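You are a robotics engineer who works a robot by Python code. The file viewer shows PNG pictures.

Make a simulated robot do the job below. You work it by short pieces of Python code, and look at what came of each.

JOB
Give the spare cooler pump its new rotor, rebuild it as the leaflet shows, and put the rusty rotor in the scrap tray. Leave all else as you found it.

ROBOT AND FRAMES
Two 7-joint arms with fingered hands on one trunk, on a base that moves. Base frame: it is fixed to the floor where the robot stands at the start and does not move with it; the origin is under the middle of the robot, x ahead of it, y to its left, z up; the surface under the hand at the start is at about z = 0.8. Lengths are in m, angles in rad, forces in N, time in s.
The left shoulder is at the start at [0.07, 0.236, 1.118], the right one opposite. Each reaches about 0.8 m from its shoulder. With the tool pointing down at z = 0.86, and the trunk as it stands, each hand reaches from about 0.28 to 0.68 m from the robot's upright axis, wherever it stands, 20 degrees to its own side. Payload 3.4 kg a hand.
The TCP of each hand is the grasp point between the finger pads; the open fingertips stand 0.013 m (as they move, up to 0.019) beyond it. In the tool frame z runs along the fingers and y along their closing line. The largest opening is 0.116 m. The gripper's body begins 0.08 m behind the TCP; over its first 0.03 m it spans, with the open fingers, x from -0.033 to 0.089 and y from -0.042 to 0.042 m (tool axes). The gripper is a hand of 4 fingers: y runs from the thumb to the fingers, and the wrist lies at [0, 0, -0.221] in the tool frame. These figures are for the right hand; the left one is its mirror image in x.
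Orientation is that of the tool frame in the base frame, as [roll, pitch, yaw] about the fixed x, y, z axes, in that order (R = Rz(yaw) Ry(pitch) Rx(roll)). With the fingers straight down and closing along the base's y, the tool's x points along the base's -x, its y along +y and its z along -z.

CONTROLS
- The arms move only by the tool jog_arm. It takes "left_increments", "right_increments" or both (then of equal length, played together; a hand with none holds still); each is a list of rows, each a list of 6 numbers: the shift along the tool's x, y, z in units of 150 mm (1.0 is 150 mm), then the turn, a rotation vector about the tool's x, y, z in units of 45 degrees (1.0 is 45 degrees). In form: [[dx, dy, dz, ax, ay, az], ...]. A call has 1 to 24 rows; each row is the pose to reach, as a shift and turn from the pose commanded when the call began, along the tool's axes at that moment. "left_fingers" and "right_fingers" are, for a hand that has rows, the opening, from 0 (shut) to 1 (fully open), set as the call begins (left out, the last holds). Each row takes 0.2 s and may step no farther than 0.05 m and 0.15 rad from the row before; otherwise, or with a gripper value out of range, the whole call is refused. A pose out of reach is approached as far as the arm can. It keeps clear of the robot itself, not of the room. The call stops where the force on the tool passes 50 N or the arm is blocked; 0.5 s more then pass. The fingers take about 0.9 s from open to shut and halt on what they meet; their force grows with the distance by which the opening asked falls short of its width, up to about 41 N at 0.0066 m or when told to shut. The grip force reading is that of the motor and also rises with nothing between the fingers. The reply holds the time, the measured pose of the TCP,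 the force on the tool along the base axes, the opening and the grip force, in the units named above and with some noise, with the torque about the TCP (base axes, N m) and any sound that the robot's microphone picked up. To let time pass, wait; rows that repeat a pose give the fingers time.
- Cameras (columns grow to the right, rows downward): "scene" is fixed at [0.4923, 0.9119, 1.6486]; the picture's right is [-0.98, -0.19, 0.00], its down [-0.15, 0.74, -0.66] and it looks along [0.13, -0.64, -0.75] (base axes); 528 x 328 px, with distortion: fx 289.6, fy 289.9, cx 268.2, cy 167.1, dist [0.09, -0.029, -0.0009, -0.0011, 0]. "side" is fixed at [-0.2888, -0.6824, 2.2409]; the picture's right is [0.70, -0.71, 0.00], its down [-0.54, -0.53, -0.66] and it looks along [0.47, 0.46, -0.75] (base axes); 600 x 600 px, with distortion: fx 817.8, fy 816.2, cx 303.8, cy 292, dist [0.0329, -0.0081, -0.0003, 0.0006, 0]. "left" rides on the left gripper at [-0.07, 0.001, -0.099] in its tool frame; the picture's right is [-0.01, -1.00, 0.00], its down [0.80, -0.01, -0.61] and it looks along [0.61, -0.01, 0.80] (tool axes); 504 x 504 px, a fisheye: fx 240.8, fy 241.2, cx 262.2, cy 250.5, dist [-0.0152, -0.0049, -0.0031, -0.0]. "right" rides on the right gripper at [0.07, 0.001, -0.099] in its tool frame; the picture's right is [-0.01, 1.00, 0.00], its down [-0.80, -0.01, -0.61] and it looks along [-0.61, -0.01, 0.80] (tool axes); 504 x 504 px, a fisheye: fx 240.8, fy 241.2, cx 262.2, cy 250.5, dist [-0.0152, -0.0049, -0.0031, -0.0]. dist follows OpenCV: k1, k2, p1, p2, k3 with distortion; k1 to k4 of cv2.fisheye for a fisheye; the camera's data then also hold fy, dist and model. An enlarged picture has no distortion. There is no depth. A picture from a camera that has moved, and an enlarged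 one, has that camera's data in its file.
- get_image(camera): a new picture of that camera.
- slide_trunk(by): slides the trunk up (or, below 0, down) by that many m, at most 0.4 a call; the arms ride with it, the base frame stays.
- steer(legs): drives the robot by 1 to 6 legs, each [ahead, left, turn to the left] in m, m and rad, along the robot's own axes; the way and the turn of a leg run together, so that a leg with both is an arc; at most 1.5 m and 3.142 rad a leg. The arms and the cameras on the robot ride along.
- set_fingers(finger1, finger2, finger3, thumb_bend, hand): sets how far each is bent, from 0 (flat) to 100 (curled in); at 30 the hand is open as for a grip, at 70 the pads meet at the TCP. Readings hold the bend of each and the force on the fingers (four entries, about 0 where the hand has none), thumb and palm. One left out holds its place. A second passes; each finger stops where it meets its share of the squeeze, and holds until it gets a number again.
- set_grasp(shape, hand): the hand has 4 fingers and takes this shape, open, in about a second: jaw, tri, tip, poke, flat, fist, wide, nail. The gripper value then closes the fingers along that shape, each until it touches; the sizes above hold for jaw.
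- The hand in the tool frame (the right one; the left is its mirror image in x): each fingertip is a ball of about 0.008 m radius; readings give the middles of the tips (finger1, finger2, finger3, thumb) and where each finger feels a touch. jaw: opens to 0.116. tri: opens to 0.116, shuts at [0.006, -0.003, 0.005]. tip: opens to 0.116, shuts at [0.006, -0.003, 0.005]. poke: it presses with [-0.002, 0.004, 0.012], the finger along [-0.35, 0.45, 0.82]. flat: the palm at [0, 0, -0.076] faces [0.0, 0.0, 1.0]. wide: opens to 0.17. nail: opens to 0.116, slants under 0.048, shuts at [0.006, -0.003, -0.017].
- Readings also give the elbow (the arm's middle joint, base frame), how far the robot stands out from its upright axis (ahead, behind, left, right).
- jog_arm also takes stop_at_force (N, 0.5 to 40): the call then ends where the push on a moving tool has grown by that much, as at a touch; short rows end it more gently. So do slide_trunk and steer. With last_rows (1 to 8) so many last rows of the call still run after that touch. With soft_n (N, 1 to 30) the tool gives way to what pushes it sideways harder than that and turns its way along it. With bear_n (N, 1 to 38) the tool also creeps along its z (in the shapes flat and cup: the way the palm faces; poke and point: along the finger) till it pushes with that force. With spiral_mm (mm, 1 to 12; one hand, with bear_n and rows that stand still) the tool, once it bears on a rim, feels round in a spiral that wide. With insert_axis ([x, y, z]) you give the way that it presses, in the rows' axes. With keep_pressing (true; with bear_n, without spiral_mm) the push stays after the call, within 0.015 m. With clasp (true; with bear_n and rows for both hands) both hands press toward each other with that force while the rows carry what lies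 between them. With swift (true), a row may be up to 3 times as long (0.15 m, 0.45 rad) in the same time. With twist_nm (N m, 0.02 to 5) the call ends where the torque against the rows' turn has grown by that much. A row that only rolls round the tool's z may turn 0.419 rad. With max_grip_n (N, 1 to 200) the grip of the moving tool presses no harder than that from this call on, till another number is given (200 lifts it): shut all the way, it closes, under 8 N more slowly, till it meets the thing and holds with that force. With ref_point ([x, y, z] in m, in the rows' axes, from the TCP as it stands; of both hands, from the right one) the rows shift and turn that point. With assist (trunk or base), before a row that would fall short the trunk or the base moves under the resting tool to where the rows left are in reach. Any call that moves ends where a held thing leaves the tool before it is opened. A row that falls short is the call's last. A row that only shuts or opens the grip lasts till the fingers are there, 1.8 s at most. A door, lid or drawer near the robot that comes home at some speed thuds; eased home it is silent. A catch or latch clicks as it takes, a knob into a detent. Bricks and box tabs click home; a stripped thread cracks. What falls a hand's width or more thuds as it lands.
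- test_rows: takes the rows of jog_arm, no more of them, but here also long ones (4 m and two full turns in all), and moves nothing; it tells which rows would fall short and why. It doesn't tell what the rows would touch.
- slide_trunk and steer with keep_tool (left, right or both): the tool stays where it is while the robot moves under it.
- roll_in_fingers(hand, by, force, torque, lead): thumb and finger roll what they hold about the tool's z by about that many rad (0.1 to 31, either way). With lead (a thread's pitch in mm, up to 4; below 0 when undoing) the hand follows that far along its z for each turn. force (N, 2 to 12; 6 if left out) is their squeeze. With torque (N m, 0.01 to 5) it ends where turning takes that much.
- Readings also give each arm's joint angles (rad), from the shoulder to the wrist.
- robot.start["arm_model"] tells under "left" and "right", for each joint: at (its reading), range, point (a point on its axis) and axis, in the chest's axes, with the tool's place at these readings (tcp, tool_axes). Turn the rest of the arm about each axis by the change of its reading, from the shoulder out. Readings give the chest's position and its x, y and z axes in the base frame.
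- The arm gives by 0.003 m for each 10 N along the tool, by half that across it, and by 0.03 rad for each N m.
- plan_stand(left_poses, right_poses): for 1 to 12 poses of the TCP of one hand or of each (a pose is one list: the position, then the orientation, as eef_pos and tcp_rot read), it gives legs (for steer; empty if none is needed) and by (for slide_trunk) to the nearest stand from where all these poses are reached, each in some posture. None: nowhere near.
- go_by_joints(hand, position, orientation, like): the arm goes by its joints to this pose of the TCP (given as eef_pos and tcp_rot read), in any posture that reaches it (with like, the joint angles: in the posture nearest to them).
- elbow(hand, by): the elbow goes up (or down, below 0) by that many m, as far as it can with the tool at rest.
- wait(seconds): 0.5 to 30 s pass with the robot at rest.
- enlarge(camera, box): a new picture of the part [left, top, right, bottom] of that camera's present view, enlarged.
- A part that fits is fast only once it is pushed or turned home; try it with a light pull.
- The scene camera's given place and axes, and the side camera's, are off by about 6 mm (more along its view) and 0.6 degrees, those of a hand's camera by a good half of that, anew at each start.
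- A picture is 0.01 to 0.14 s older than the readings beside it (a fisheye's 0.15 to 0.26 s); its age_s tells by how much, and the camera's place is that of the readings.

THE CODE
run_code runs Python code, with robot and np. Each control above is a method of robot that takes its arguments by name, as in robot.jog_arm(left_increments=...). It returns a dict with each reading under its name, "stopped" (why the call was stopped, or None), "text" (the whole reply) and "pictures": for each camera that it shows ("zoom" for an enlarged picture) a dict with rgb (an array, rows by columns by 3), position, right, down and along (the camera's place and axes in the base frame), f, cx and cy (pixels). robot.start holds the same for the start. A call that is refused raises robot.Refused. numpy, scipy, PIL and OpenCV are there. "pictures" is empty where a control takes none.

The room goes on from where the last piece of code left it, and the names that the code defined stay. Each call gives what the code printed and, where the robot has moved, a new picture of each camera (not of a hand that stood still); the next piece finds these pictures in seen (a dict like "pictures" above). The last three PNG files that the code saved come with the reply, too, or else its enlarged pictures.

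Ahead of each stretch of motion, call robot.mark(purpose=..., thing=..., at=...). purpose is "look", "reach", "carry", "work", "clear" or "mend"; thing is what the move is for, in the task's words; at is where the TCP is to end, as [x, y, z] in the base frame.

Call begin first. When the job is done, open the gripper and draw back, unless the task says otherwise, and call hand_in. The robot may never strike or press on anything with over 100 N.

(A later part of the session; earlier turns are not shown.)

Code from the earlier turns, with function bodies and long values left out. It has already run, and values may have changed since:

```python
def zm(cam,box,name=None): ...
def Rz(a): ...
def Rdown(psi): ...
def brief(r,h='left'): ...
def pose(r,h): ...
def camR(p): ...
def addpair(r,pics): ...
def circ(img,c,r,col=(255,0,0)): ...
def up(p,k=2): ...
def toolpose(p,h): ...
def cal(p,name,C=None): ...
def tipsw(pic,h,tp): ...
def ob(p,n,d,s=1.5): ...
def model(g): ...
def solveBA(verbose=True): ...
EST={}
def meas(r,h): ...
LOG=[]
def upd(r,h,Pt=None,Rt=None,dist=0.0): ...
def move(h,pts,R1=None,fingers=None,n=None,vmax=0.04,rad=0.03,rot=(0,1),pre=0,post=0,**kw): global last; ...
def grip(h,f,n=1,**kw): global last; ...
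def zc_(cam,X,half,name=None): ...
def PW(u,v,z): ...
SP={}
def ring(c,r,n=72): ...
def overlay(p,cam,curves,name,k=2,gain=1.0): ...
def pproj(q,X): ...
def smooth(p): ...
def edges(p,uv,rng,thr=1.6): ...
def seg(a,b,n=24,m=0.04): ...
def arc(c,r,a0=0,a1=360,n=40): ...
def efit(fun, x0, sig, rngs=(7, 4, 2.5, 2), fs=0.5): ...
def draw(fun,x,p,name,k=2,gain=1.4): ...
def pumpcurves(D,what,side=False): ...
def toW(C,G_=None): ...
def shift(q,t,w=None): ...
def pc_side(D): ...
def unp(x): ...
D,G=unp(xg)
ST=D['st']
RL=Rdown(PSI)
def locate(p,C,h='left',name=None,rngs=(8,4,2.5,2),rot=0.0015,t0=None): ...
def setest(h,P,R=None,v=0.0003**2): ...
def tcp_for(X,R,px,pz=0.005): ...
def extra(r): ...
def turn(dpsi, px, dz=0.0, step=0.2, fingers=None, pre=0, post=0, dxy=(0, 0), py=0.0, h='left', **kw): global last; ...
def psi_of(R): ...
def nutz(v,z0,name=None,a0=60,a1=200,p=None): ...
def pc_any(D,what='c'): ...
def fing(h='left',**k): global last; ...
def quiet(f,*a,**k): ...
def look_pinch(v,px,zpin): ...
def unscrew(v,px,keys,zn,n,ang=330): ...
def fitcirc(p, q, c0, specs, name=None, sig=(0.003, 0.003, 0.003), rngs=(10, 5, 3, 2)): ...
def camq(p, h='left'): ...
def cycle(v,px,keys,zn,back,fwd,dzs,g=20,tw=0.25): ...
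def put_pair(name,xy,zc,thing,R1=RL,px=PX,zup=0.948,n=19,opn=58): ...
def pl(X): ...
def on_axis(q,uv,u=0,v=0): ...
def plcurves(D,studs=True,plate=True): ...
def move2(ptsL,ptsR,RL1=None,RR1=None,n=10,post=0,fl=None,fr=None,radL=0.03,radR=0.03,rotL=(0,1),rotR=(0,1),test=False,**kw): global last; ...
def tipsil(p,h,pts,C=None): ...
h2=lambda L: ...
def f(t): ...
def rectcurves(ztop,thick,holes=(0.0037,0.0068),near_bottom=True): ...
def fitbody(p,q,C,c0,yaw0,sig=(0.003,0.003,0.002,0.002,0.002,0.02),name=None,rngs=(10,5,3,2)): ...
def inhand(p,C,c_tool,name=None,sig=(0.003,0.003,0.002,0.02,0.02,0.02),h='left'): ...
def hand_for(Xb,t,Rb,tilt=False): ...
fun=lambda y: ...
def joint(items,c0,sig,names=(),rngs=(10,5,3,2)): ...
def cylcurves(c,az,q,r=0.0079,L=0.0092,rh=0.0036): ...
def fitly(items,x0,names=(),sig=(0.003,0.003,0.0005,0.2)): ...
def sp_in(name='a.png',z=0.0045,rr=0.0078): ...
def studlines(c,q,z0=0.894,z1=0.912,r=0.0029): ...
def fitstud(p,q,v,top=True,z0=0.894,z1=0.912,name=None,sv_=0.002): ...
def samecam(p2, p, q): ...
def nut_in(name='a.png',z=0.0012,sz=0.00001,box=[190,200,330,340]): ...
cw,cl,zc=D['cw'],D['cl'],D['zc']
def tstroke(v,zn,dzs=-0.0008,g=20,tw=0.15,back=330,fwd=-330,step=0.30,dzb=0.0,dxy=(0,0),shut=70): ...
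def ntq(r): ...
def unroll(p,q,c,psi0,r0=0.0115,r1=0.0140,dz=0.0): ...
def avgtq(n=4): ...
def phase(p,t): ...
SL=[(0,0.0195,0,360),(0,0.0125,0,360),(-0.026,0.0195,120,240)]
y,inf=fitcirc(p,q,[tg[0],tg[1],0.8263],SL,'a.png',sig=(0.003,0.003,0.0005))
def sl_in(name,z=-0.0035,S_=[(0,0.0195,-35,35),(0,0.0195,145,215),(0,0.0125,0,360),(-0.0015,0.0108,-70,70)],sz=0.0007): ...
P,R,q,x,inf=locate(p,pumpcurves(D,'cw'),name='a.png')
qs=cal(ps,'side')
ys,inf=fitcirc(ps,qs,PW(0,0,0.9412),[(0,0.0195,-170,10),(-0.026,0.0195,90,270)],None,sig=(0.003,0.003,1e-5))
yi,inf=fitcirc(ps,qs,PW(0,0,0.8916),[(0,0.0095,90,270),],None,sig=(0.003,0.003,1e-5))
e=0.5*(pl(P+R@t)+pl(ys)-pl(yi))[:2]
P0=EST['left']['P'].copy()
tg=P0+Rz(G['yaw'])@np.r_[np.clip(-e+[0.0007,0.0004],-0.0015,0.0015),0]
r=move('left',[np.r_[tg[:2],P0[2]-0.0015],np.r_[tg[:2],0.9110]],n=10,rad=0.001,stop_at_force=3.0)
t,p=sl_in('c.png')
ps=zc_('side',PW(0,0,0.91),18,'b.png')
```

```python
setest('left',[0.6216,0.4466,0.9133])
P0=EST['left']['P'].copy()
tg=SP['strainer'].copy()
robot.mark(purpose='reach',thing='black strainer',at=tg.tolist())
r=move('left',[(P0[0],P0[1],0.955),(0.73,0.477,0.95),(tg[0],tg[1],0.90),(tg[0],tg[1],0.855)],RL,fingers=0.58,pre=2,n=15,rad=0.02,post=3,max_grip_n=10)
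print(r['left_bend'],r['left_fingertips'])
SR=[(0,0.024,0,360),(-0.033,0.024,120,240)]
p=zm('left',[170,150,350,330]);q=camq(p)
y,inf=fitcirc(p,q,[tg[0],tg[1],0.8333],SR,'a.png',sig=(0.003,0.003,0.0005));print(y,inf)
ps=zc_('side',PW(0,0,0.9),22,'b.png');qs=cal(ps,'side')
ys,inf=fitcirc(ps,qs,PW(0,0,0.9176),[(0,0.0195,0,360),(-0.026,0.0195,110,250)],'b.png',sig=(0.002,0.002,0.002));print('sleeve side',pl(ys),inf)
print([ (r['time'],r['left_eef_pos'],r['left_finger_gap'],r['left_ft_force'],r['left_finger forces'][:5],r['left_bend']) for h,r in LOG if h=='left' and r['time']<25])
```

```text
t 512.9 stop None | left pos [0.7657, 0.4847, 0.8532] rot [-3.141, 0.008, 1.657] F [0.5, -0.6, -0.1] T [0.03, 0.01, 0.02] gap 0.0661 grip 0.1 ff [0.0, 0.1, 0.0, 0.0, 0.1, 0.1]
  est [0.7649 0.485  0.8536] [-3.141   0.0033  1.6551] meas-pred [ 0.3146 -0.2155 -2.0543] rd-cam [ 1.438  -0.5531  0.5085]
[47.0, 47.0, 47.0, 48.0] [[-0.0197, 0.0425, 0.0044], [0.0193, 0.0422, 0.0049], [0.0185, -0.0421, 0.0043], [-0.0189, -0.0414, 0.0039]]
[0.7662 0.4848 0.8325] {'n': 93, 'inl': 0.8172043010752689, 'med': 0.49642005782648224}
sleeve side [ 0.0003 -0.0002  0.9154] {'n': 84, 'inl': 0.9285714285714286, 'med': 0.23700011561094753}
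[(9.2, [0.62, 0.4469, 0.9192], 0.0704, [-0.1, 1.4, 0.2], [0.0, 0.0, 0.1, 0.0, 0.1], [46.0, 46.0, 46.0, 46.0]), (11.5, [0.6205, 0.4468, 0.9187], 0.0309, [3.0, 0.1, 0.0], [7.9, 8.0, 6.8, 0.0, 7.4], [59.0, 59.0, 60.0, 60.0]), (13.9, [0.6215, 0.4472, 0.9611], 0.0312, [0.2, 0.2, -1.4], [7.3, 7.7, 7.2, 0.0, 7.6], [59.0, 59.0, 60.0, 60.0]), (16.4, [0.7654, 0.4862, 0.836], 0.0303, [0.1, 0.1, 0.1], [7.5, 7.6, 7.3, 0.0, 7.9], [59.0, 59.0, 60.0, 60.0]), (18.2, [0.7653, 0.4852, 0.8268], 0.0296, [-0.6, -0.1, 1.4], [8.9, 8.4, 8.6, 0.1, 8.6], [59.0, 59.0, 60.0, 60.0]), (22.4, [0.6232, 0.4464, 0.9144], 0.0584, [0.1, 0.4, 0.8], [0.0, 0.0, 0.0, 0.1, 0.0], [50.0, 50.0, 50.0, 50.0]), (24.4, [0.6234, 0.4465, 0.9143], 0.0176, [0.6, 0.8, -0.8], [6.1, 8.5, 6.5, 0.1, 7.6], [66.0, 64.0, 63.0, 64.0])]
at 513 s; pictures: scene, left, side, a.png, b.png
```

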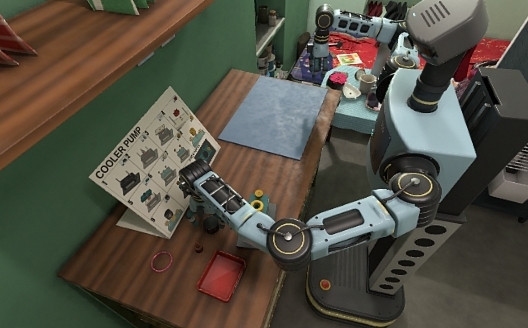

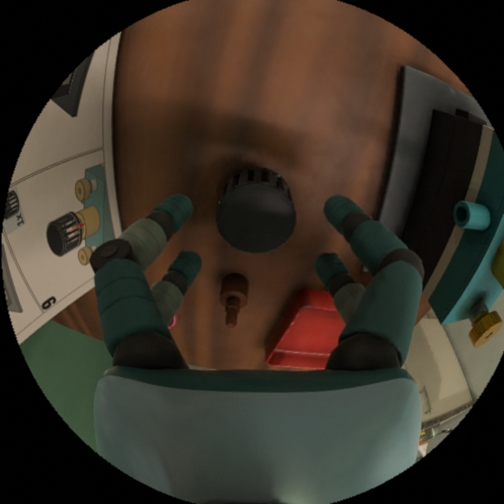

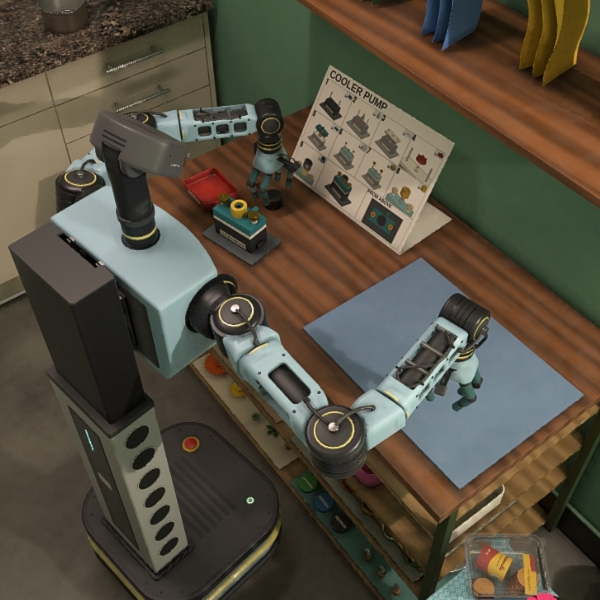

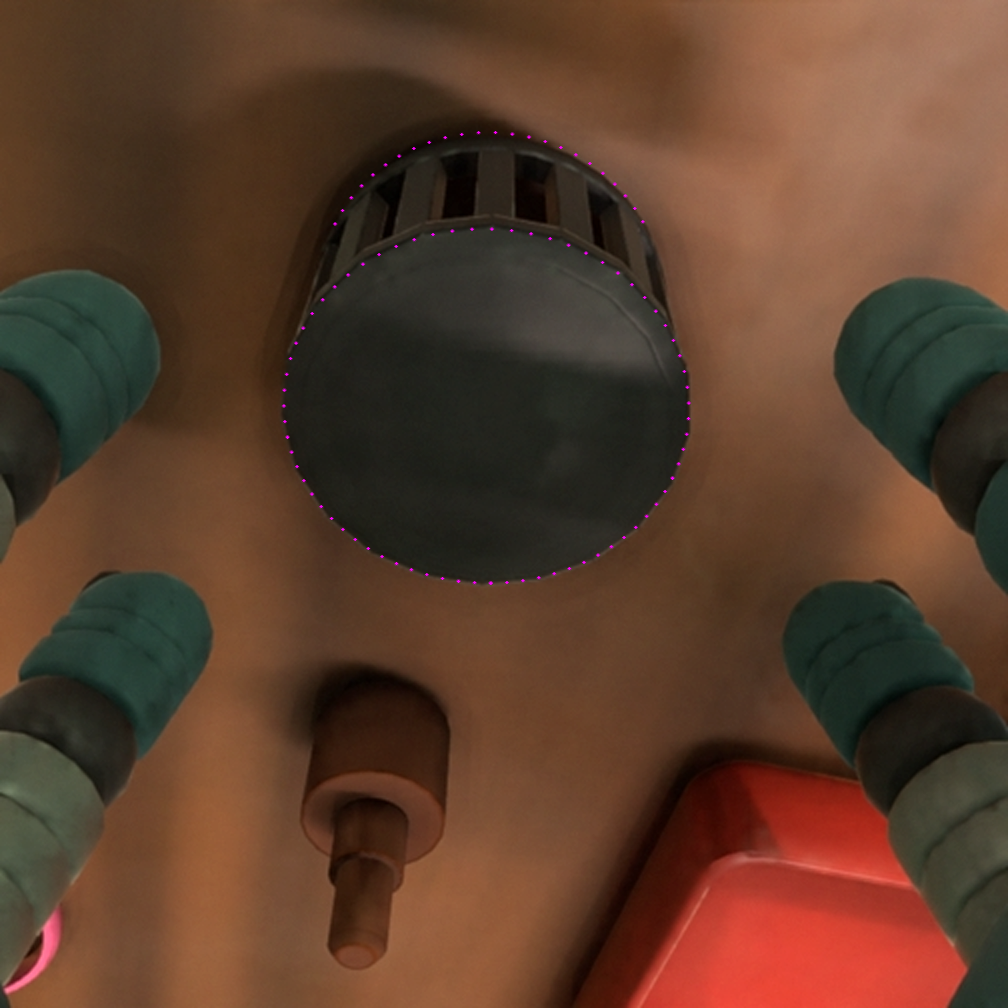

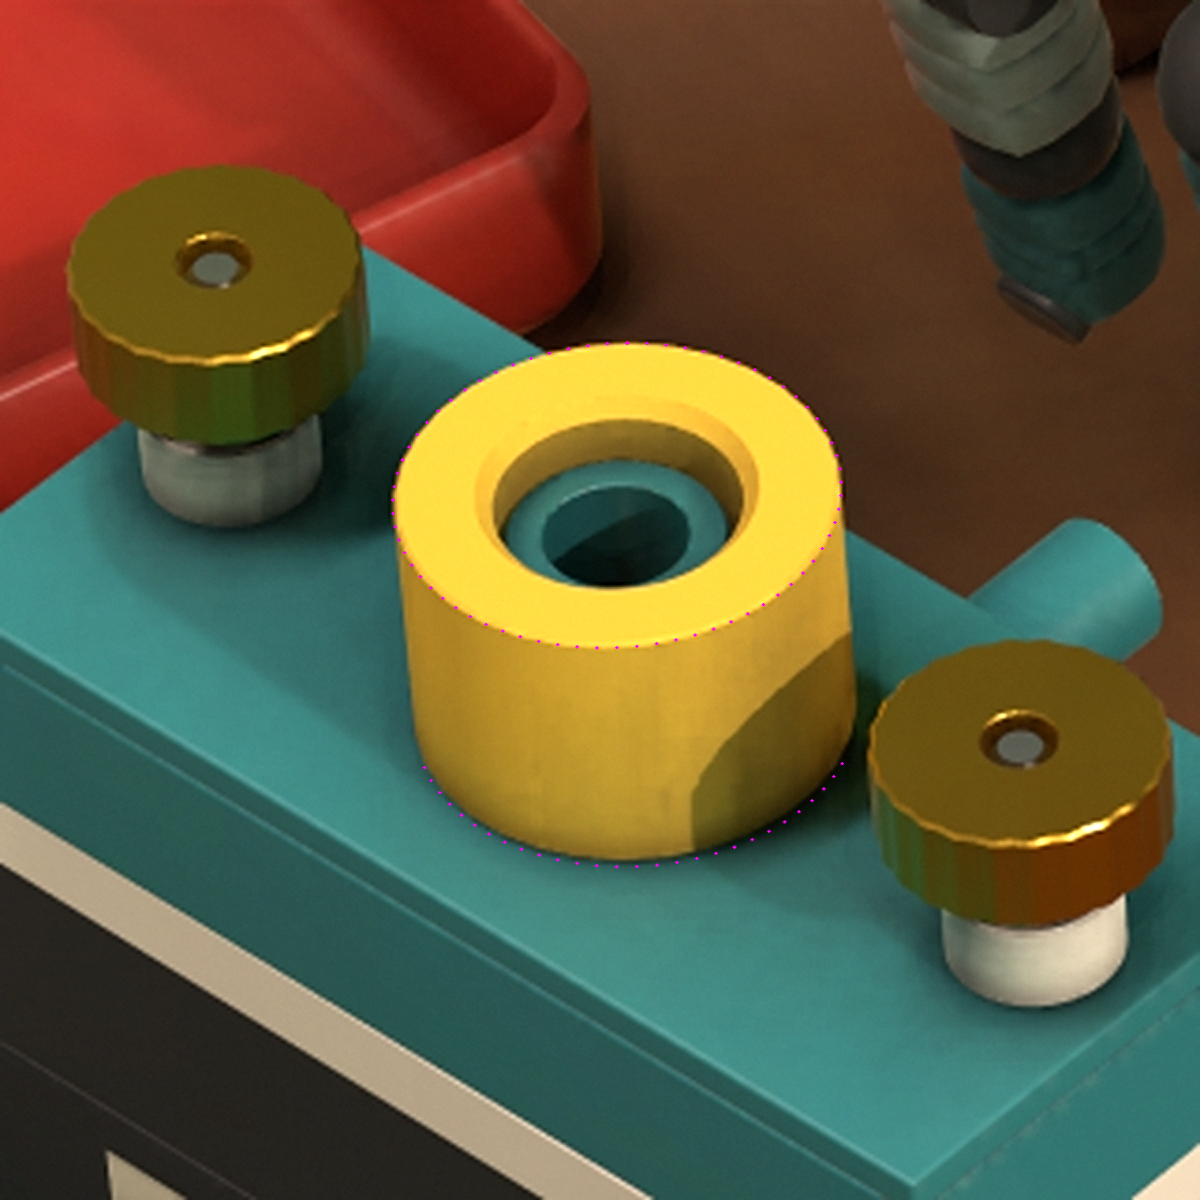

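```python
tg=np.array([0.7659,0.4847,0.8270])
r=move('left',[tg],RL,n=4)
r=grip('left',0.0,max_grip_n=10)
def st_in(name,z=-0.0058,sz=0.0004):
    p=zm('left',[170,170,350,350]);q=cal(p,'left');Pt,Rt=toolpose(p,'left')
    y2,inf=fitcirc(p,q,Pt+Rt@np.array([0,0,z]),[(0,0.024,0,360)],name,sig=(0.003,0.003,sz));t=Rt.T@(y2-Pt);print('in hand',t,inf,Pt);return t,p
t,p=st_in('c.png')
tg=PW(0,0,0)-RL@np.array([t[0],t[1],0])+[-0.0004,-0.0006,0];tg[2]=0.948
robot.mark(purpose='carry',thing='strainer over the sleeve',at=[tg[0],tg[1],0.919])
P0=EST['left']['P'].copy()
r=move('left',[(P0[0],P0[1],0.89),(0.715,0.472,0.964),(tg[0]+0.002,tg[1],0.961),tg],RL,n=15,rad=0.04,post=3)
t,p=st_in('c.png')
p=zm('left',[140,90,380,330])
P,R,q,x,inf=locate(p,pumpcurves(D,'cR'),name='a.png');print(P,np.degrees(psi_of(R)),inf)
print('strainer',pl(P+R@t))
ps=zc_('side',PW(0,0,0.925),20,'b.png')
```

```text
t 514.2 stop None | left pos [0.7648, 0.4847, 0.8273] rot [-3.138, -0.001, 1.656] F [-0.4, -0.1, 0.3] T [0.01, -0.01, 0.0] gap 0.0661 grip 0.1 ff [0.0, 0.0, 0.0, 0.0, 0.0, 0.0]
  est [0.765  0.4852 0.8269] [-3.1403 -0.001   1.6545] meas-pred [-1.9006  0.9903 -0.1359] rd-cam [ 1.6011 -1.9806  0.8717]
t 515.9 stop None | left pos [0.7649, 0.4847, 0.8271] rot [-3.138, -0.001, 1.656] F [0.5, 0.5, 0.1] T [0.01, 0.03, 0.02] gap 0.0293 grip 6.9 ff [5.2, 5.4, 4.7, 0.0, 5.9, 0.0]
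  tips [[-0.019, 0.026, 0.0046], [0.0192, 0.025, 0.0052], [0.0195, -0.0225, 0.0054], [-0.0187, -0.0217, 0.0055]]
  est [0.7646 0.4854 0.8268] [-3.1397 -0.0015  1.6547] meas-pred [-0.9114  0.5344 -0.2379] rd-cam [ 1.6727 -2.0326  0.8081]
in hand [-0.0001  0.0013 -0.0058] {'n': 72, 'inl': 0.75, 'med': 0.7330754123902243} [0.7632 0.4867 0.8263]
t 519.6 stop None | left pos [0.6196, 0.4476, 0.9463] rot [-3.138, -0.001, 1.656] F [-0.5, -0.6, -0.5] T [0.02, 0.01, 0.03] gap 0.0293 grip 7.1 ff [7.6, 7.7, 7.6, 0.1, 8.6, 0.0]
  est [0.6195 0.4474 0.9471] [-3.1399 -0.0009  1.6547] meas-pred [-0.4615 -0.4152 -1.2028] rd-cam [ 0.3864  0.706  -0.9944]
in hand [-0.0001  0.0015 -0.0066] {'n': 70, 'inl': 0.7714285714285715, 'med': 0.5259540351781751} [0.6192 0.4469 0.9473]
[0.6203 0.4498 0.9471] 94.79482665311184 {'n': 84, 'inl': 0.8452380952380952, 'med': 0.2798234795537594}
strainer [0.0003 0.0015 0.9537]
at 520 s; pictures: scene, left, side, c.png, a.png, b.png
```

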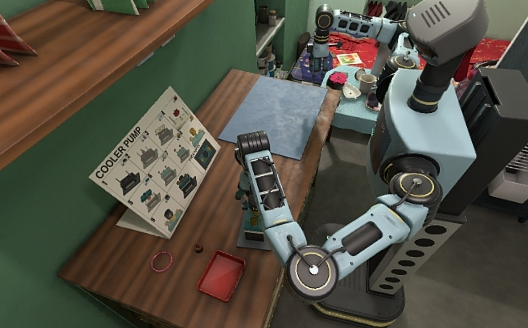

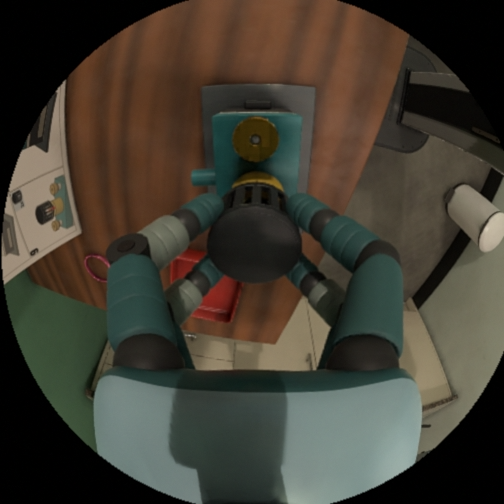

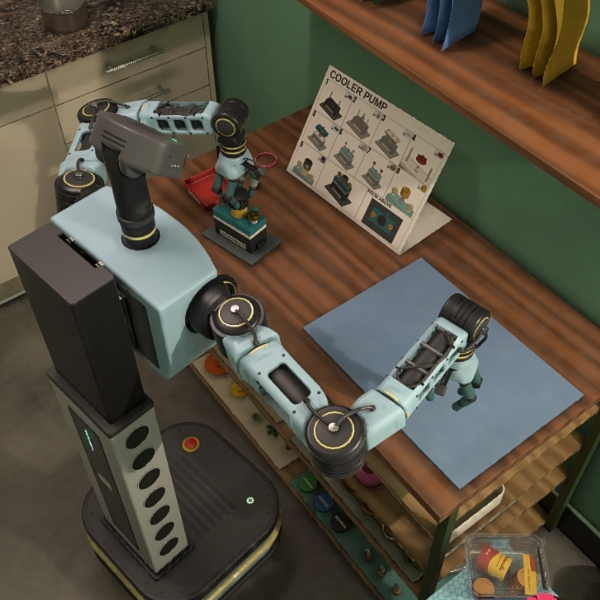

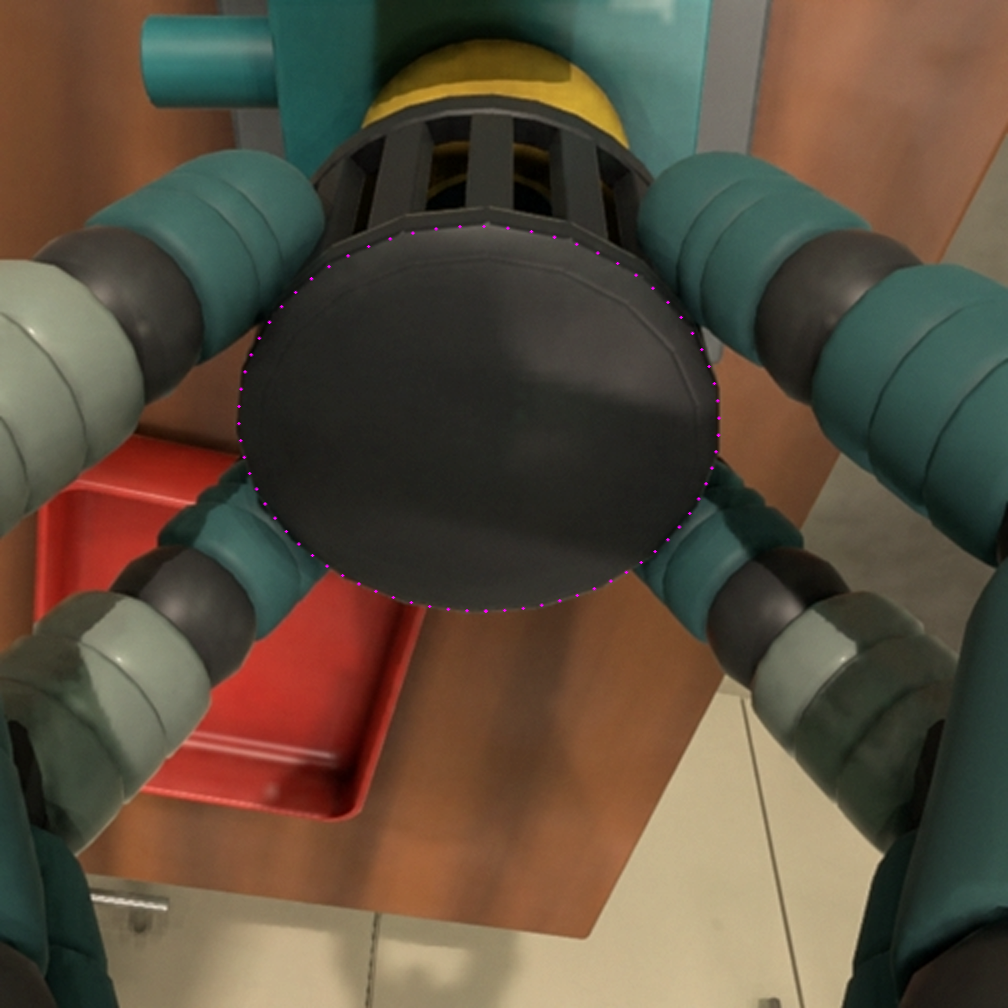

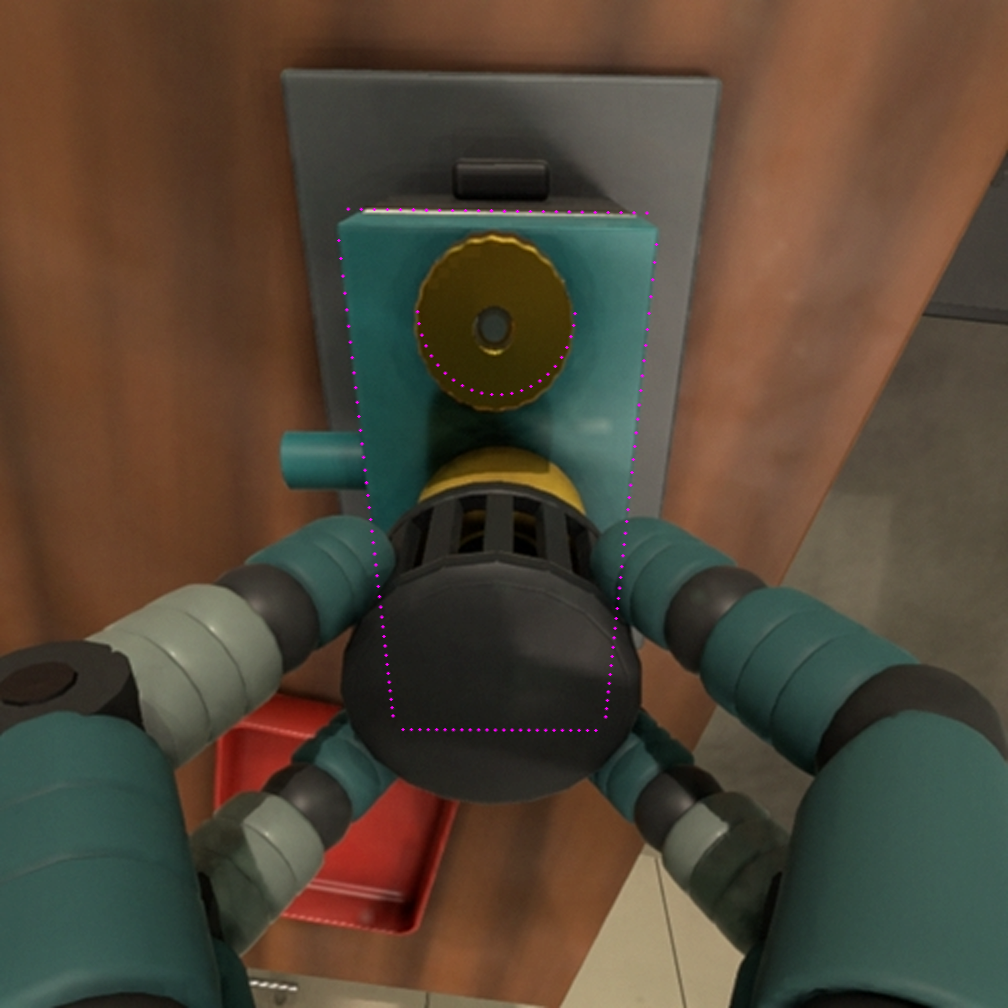

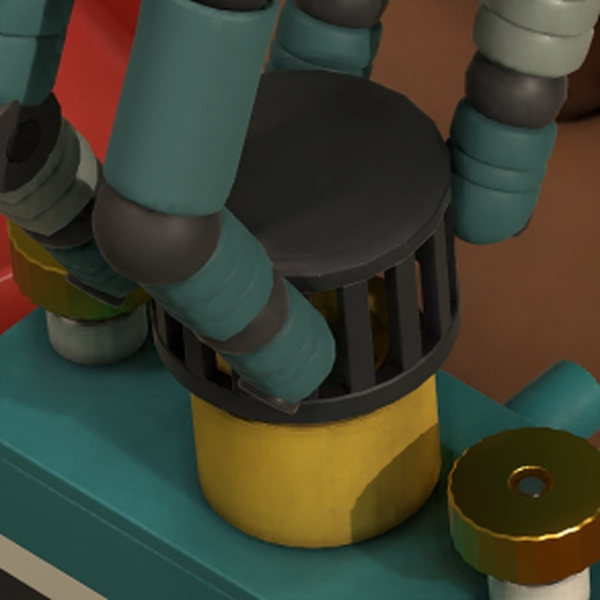

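```python
Cc=[seg((-cw,-cl,zc),(-cw,0.0,zc),30),seg((cw,-cl,zc),(cw,0.0,zc),30),arc((0.0003,-ST,0.915),0.0128,0,360,60),arc((0.0003,-ST,0.915),0.0036,0,360,30),seg((-cw,-cl,zc),(cw,-cl,zc))]
P,R,q,x,inf=locate(p,Cc,name='a.png',t0=np.array([0.001,0,0]),rngs=(6,4,2.5,2));print(P,np.degrees(psi_of(R)),inf)
print('strainer',pl(P+R@t))
qs=cal(ps,'side');zt=(P+R@t)[2]
for z_ in (zt-0.001,zt,zt+0.001):
    ys,inf=fitcirc(ps,qs,PW(0,0,z_),[(0,0.024,-100,25),(-0.0325,0.024,95,265)],'b.png',sig=(0.003,0.003,1e-5));print('strainer side',pl(ys),inf)
yi,inf=fitcirc(ps,qs,PW(0,0,0.8916),[(0,0.0195,90,270),],None,sig=(0.003,0.003,1e-5));print('sleeve side',pl(yi),inf)
```

```text
[0.6205 0.4469 0.9473] 94.79111255137677 {'n': 172, 'inl': 0.9069767441860465, 'med': 0.3908975565092486}
strainer [ 0.0003 -0.0014  0.9539]
strainer side [0.0006 0.0002 0.9529] {'n': 44, 'inl': 0.5681818181818182, 'med': 0.8254681719019595}
strainer side [-0.0002 -0.0006  0.9539] {'n': 42, 'inl': 0.5714285714285714, 'med': 0.85079333963414}
strainer side [-0.001  -0.0014  0.9549] {'n': 42, 'inl': 0.5476190476190477, 'med': 0.8371750606670185}
sleeve side [-0.0006 -0.0012  0.8916] {'n': 36, 'inl': 1.0, 'med': 0.1846116307850975}
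at 520 s; pictures: a.png, b.png
```

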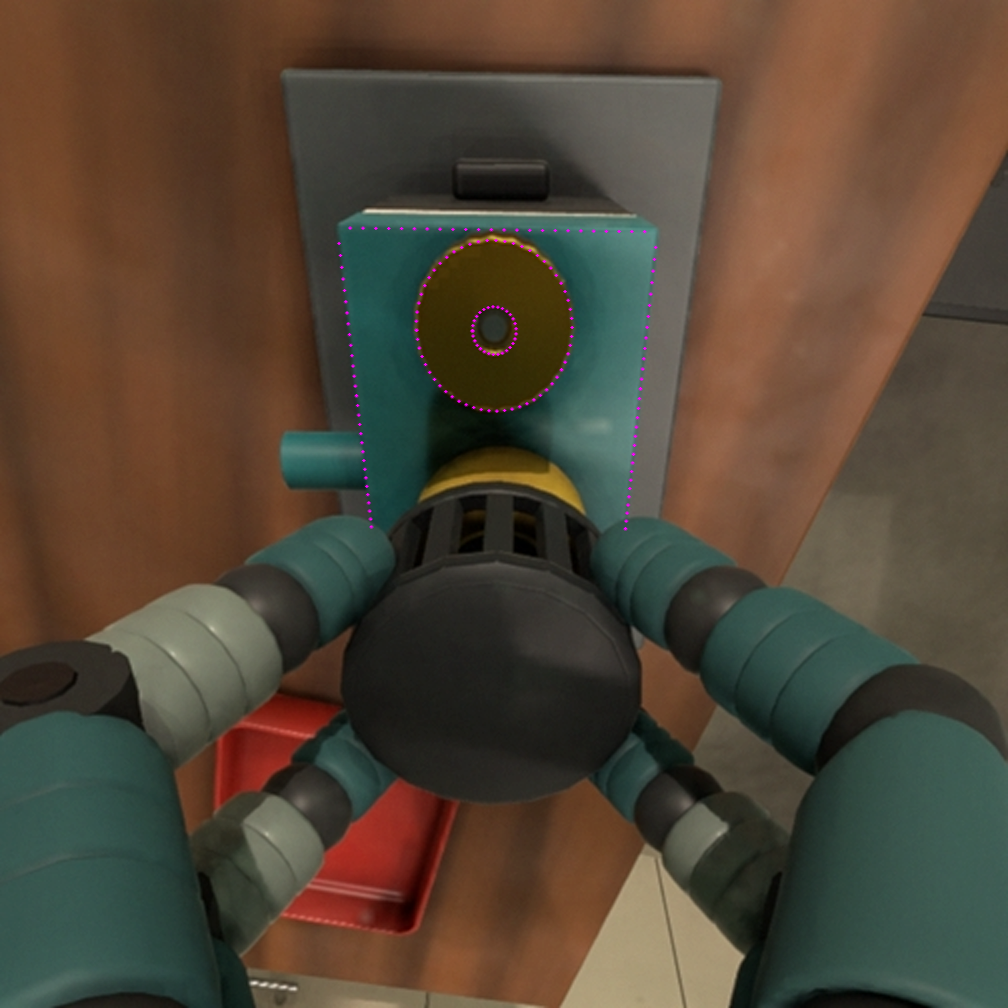

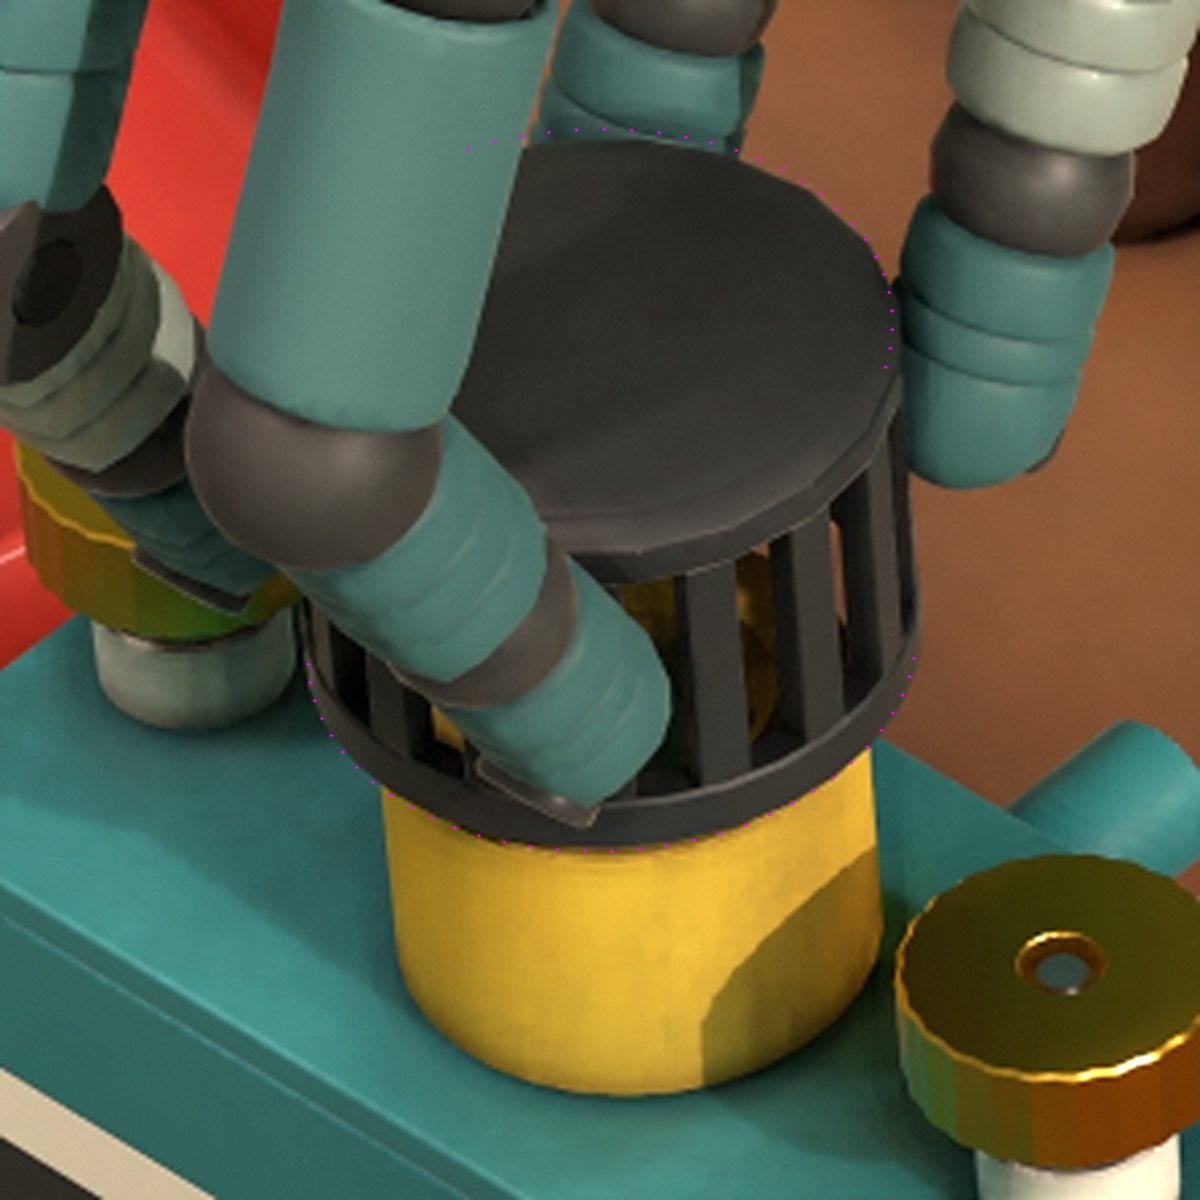

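```python
setest('left',P)
P0=EST['left']['P'].copy()
tg=P0+Rz(G['yaw'])@np.array([0.0004,0.0009,0])
robot.mark(purpose='carry',thing='strainer over the sleeve',at=[tg[0],tg[1],0.919])
r=move('left',[np.r_[tg[:2],P0[2]-0.0015],np.r_[tg[:2],0.9160]],n=11,rad=0.001,stop_at_force=5.0)
print(r['text'][-300:])
t,p=st_in('c.png',z=-0.0066)
ps=zc_('side',PW(0,0,0.91),20,'b.png')
```

```text
t 522.0 stop None | left pos [0.6204, 0.4462, 0.9187] rot [-3.138, 0.001, 1.656] F [-0.3, -0.5, 2.0] T [0.03, 0.0, 0.01] gap 0.0293 grip 7.3 ff [7.5, 7.7, 7.4, 0.1, 8.6, 0.1]
  est [0.6207 0.4473 0.9167] [-3.1393 -0.0007  1.6552] meas-pred [-0.3029 -1.3904  1.964 ] rd-cam [-0.1761 -0.4966  1.4719]
 turn about the tool's z of: [4.014, -1.745]
trunk travel left (down, up): [-0.642, 0.298]
robot x, y, heading: [0.192, 0.2682, -0.001]
stands out: [0.493, 0.263, 0.501, 0.583]
chest position: [0.1937, 0.2627, 1.1338]
chest axes: [[1.0, 0.0016, -0.0016], [-0.0016, 1.0, 0.001], [0.0016, -0.001, 1.0]]
in hand [-0.0001  0.0014 -0.0068] {'n': 72, 'inl': 0.8333333333333334, 'med': 0.459972930063333} [0.6206 0.4467 0.9172]
at 522 s; pictures: scene, left, side, c.png, b.png
```

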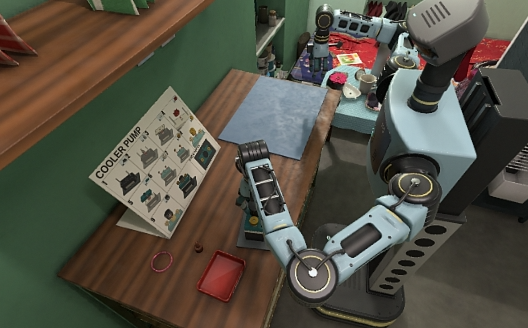

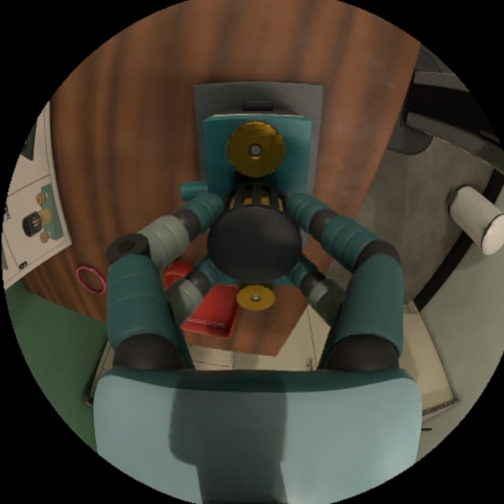

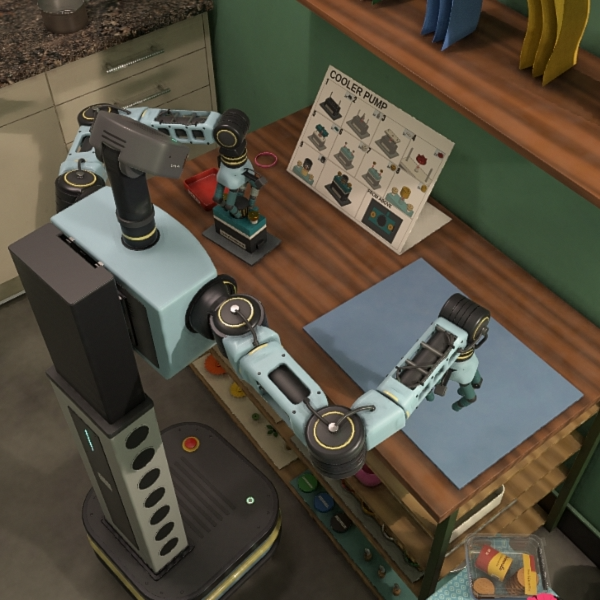

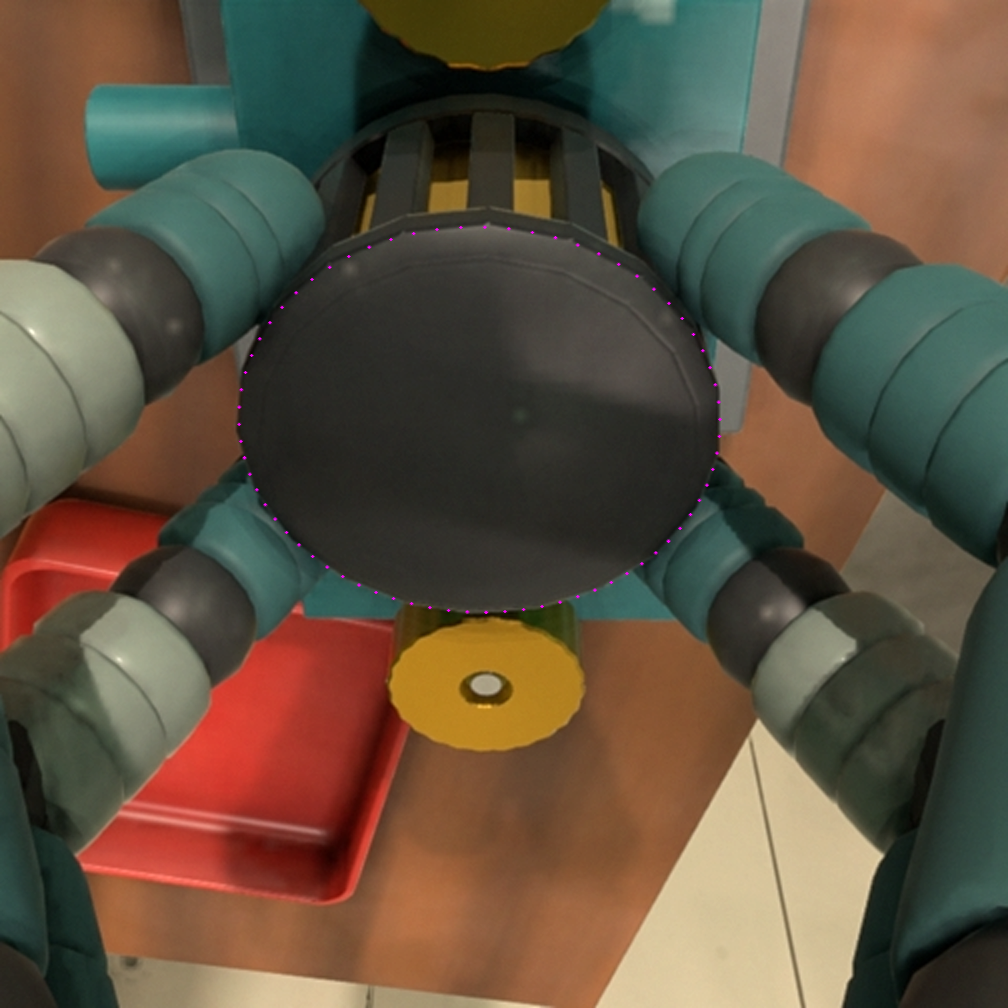

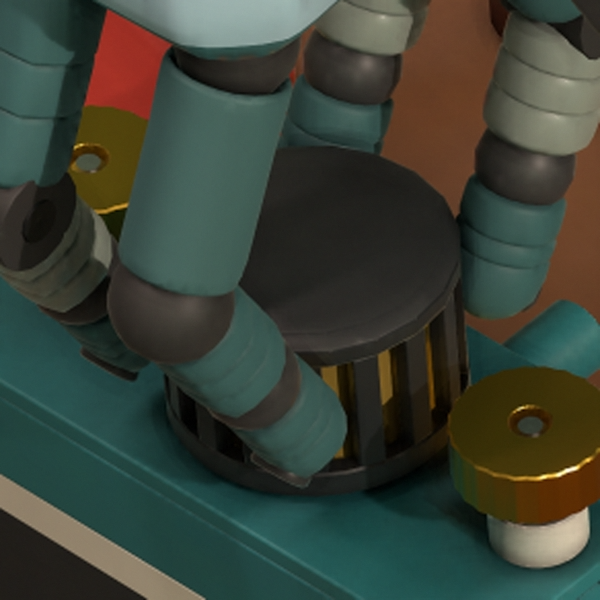

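```python
P0=EST['left']['P'].copy()
robot.mark(purpose='work',thing='press the strainer home',at=[P0[0],P0[1],0.917])
r=move('left',[P0+[0,0,-0.006]],n=6,stop_at_force=13.0)
print([l for l in r['text'].split('\n') if 'hear' in l or 'sound' in l or 'click' in l])
t,p=st_in('c.png',z=-0.0066)
ps=zc_('side',PW(0,0,0.91),20);qs=cal(ps,'side')
ys,inf=fitcirc(ps,qs,PW(0,0,0.9244),[(0,0.024,-70,20),(-0.0318,0.024,130,230)],'b.png',sig=(0.0002,0.0002,0.003));print('strainer side',pl(ys),inf)
```

```text
t 523.4 stop None | left pos [0.6199, 0.4476, 0.9147] rot [-3.142, -0.002, 1.655] F [-2.7, 0.2, 11.0] T [-0.01, -0.02, 0.03] gap 0.0301 grip 10.0 ff [10.7, 10.8, 11.6, 0.0, 13.0, 0.0]
  >> ['heard: snap']
  est [0.6193 0.4481 0.915 ] [-3.1398 -0.0015  1.6552] meas-pred [-1.4226  0.726   4.2601] rd-cam [ 1.2767 -0.9496 -0.5043]
['heard: snap']
in hand [-0.0001  0.0014 -0.0081] {'n': 72, 'inl': 0.7361111111111112, 'med': 0.5050372028831973} [0.6186 0.4485 0.9152]
strainer side [-0.0002  0.0001  0.9229] {'n': 26, 'inl': 0.8846153846153846, 'med': 0.4022309123656611}
at 523 s; pictures: scene, side, c.png, b.png
```

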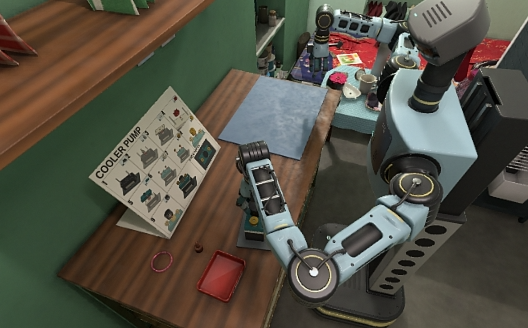

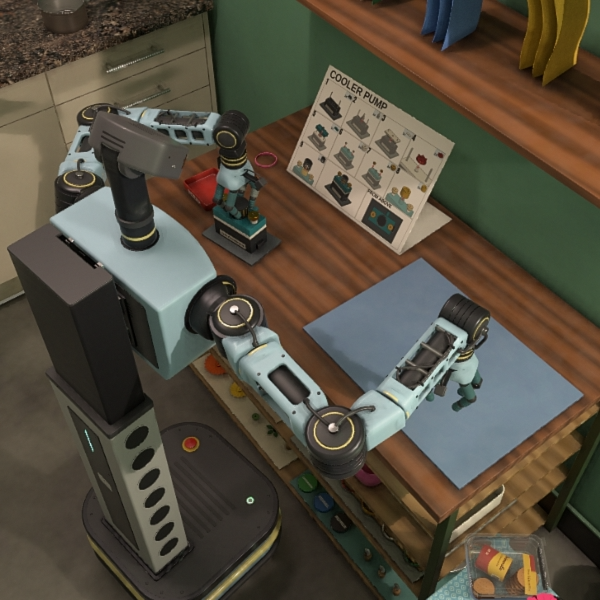

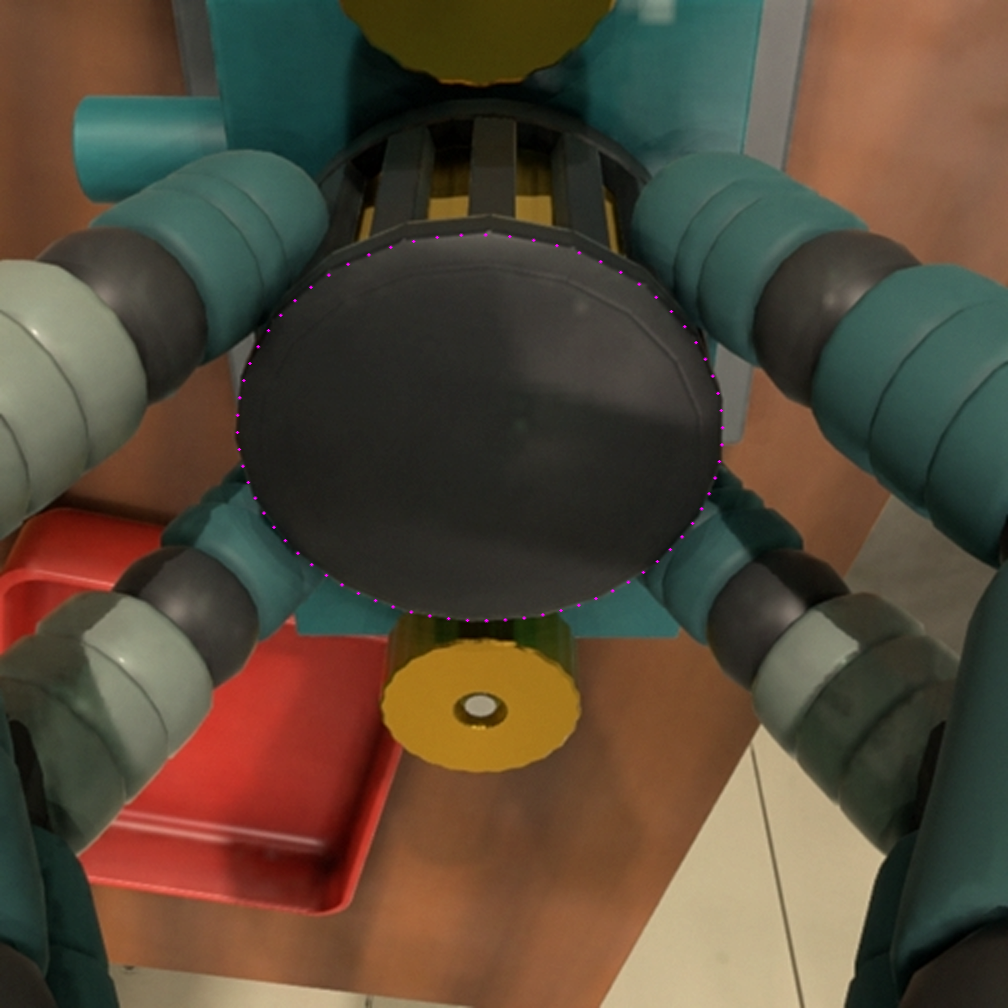

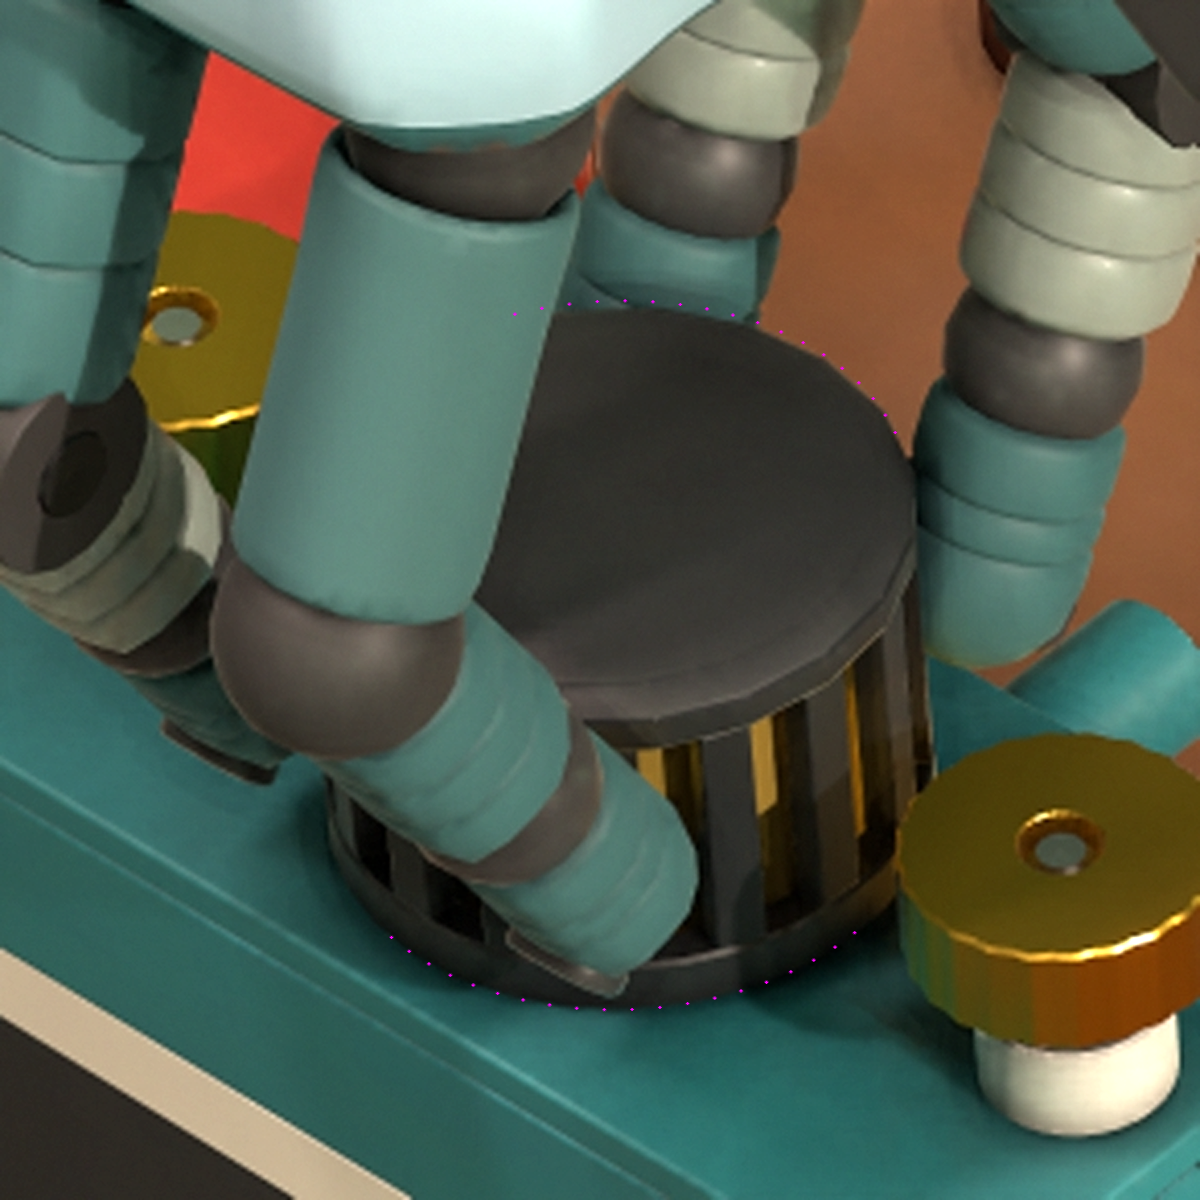

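```python
robot.mark(purpose='work',thing='light pull on the strainer',at=[0.620,0.4476,0.917])
def upz(d,n=3):
    rows=[[0,0,-d*(i+1)/n/0.15,0,0,0] for i in range(n)];rows+=[rows[-1]]*2
    r=robot.jog_arm(left_increments=rows);brief(r);extra(r);print(r.get('left_mean force'));return r
r=upz(0.0045)
if r['left_mean force'][2]>-1.2:
    d=min(0.0016,(r['left_mean force'][2]+2.0)*0.00045);r=upz(d,2)
upd(r,'left')
ps=zc_('side',PW(0,0,0.91),20);qs=cal(ps,'side')
ys,inf=fitcirc(ps,qs,PW(0,0,0.923),[(0,0.024,-70,20),(-0.0318,0.024,130,230)],'b.png',sig=(0.0002,0.0002,0.003));print('strainer side',pl(ys),inf)
```

```text
t 524.5 stop None | left pos [0.6194, 0.4482, 0.9165] rot [-3.137, -0.004, 1.657] F [-3.4, 0.8, 3.3] T [0.02, -0.04, 0.04] gap 0.0301 grip 10.5 ff [10.5, 10.1, 11.1, 0.0, 13.0, 0.0]
  >> ["left joints allow a turn about the tool's z of: [4.014, -1.745]"]
[-2.69, 0.17, 4.27]
t 525.4 stop None | left pos [0.6194, 0.4483, 0.9168] rot [-3.137, -0.004, 1.657] F [-2.3, -1.0, -0.8] T [0.0, 0.0, 0.05] gap 0.0301 grip 10.0 ff [10.4, 10.1, 10.9, 0.0, 13.2, 0.0]
  >> ["left joints allow a turn about the tool's z of: [4.014, -1.745]"]
[-2.77, -0.33, -0.07]
  est [0.6191 0.4482 0.9156] [-3.1392 -0.0021  1.6557] meas-pred [-0.2592  0.2944  1.1688] rd-cam [ 0.795  -0.1385  1.3581]
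strainer side [-0.0002  0.0002  0.9229] {'n': 27, 'inl': 0.8148148148148148, 'med': 0.32770481864476586}
at 525 s; pictures: scene, side, b.png
```

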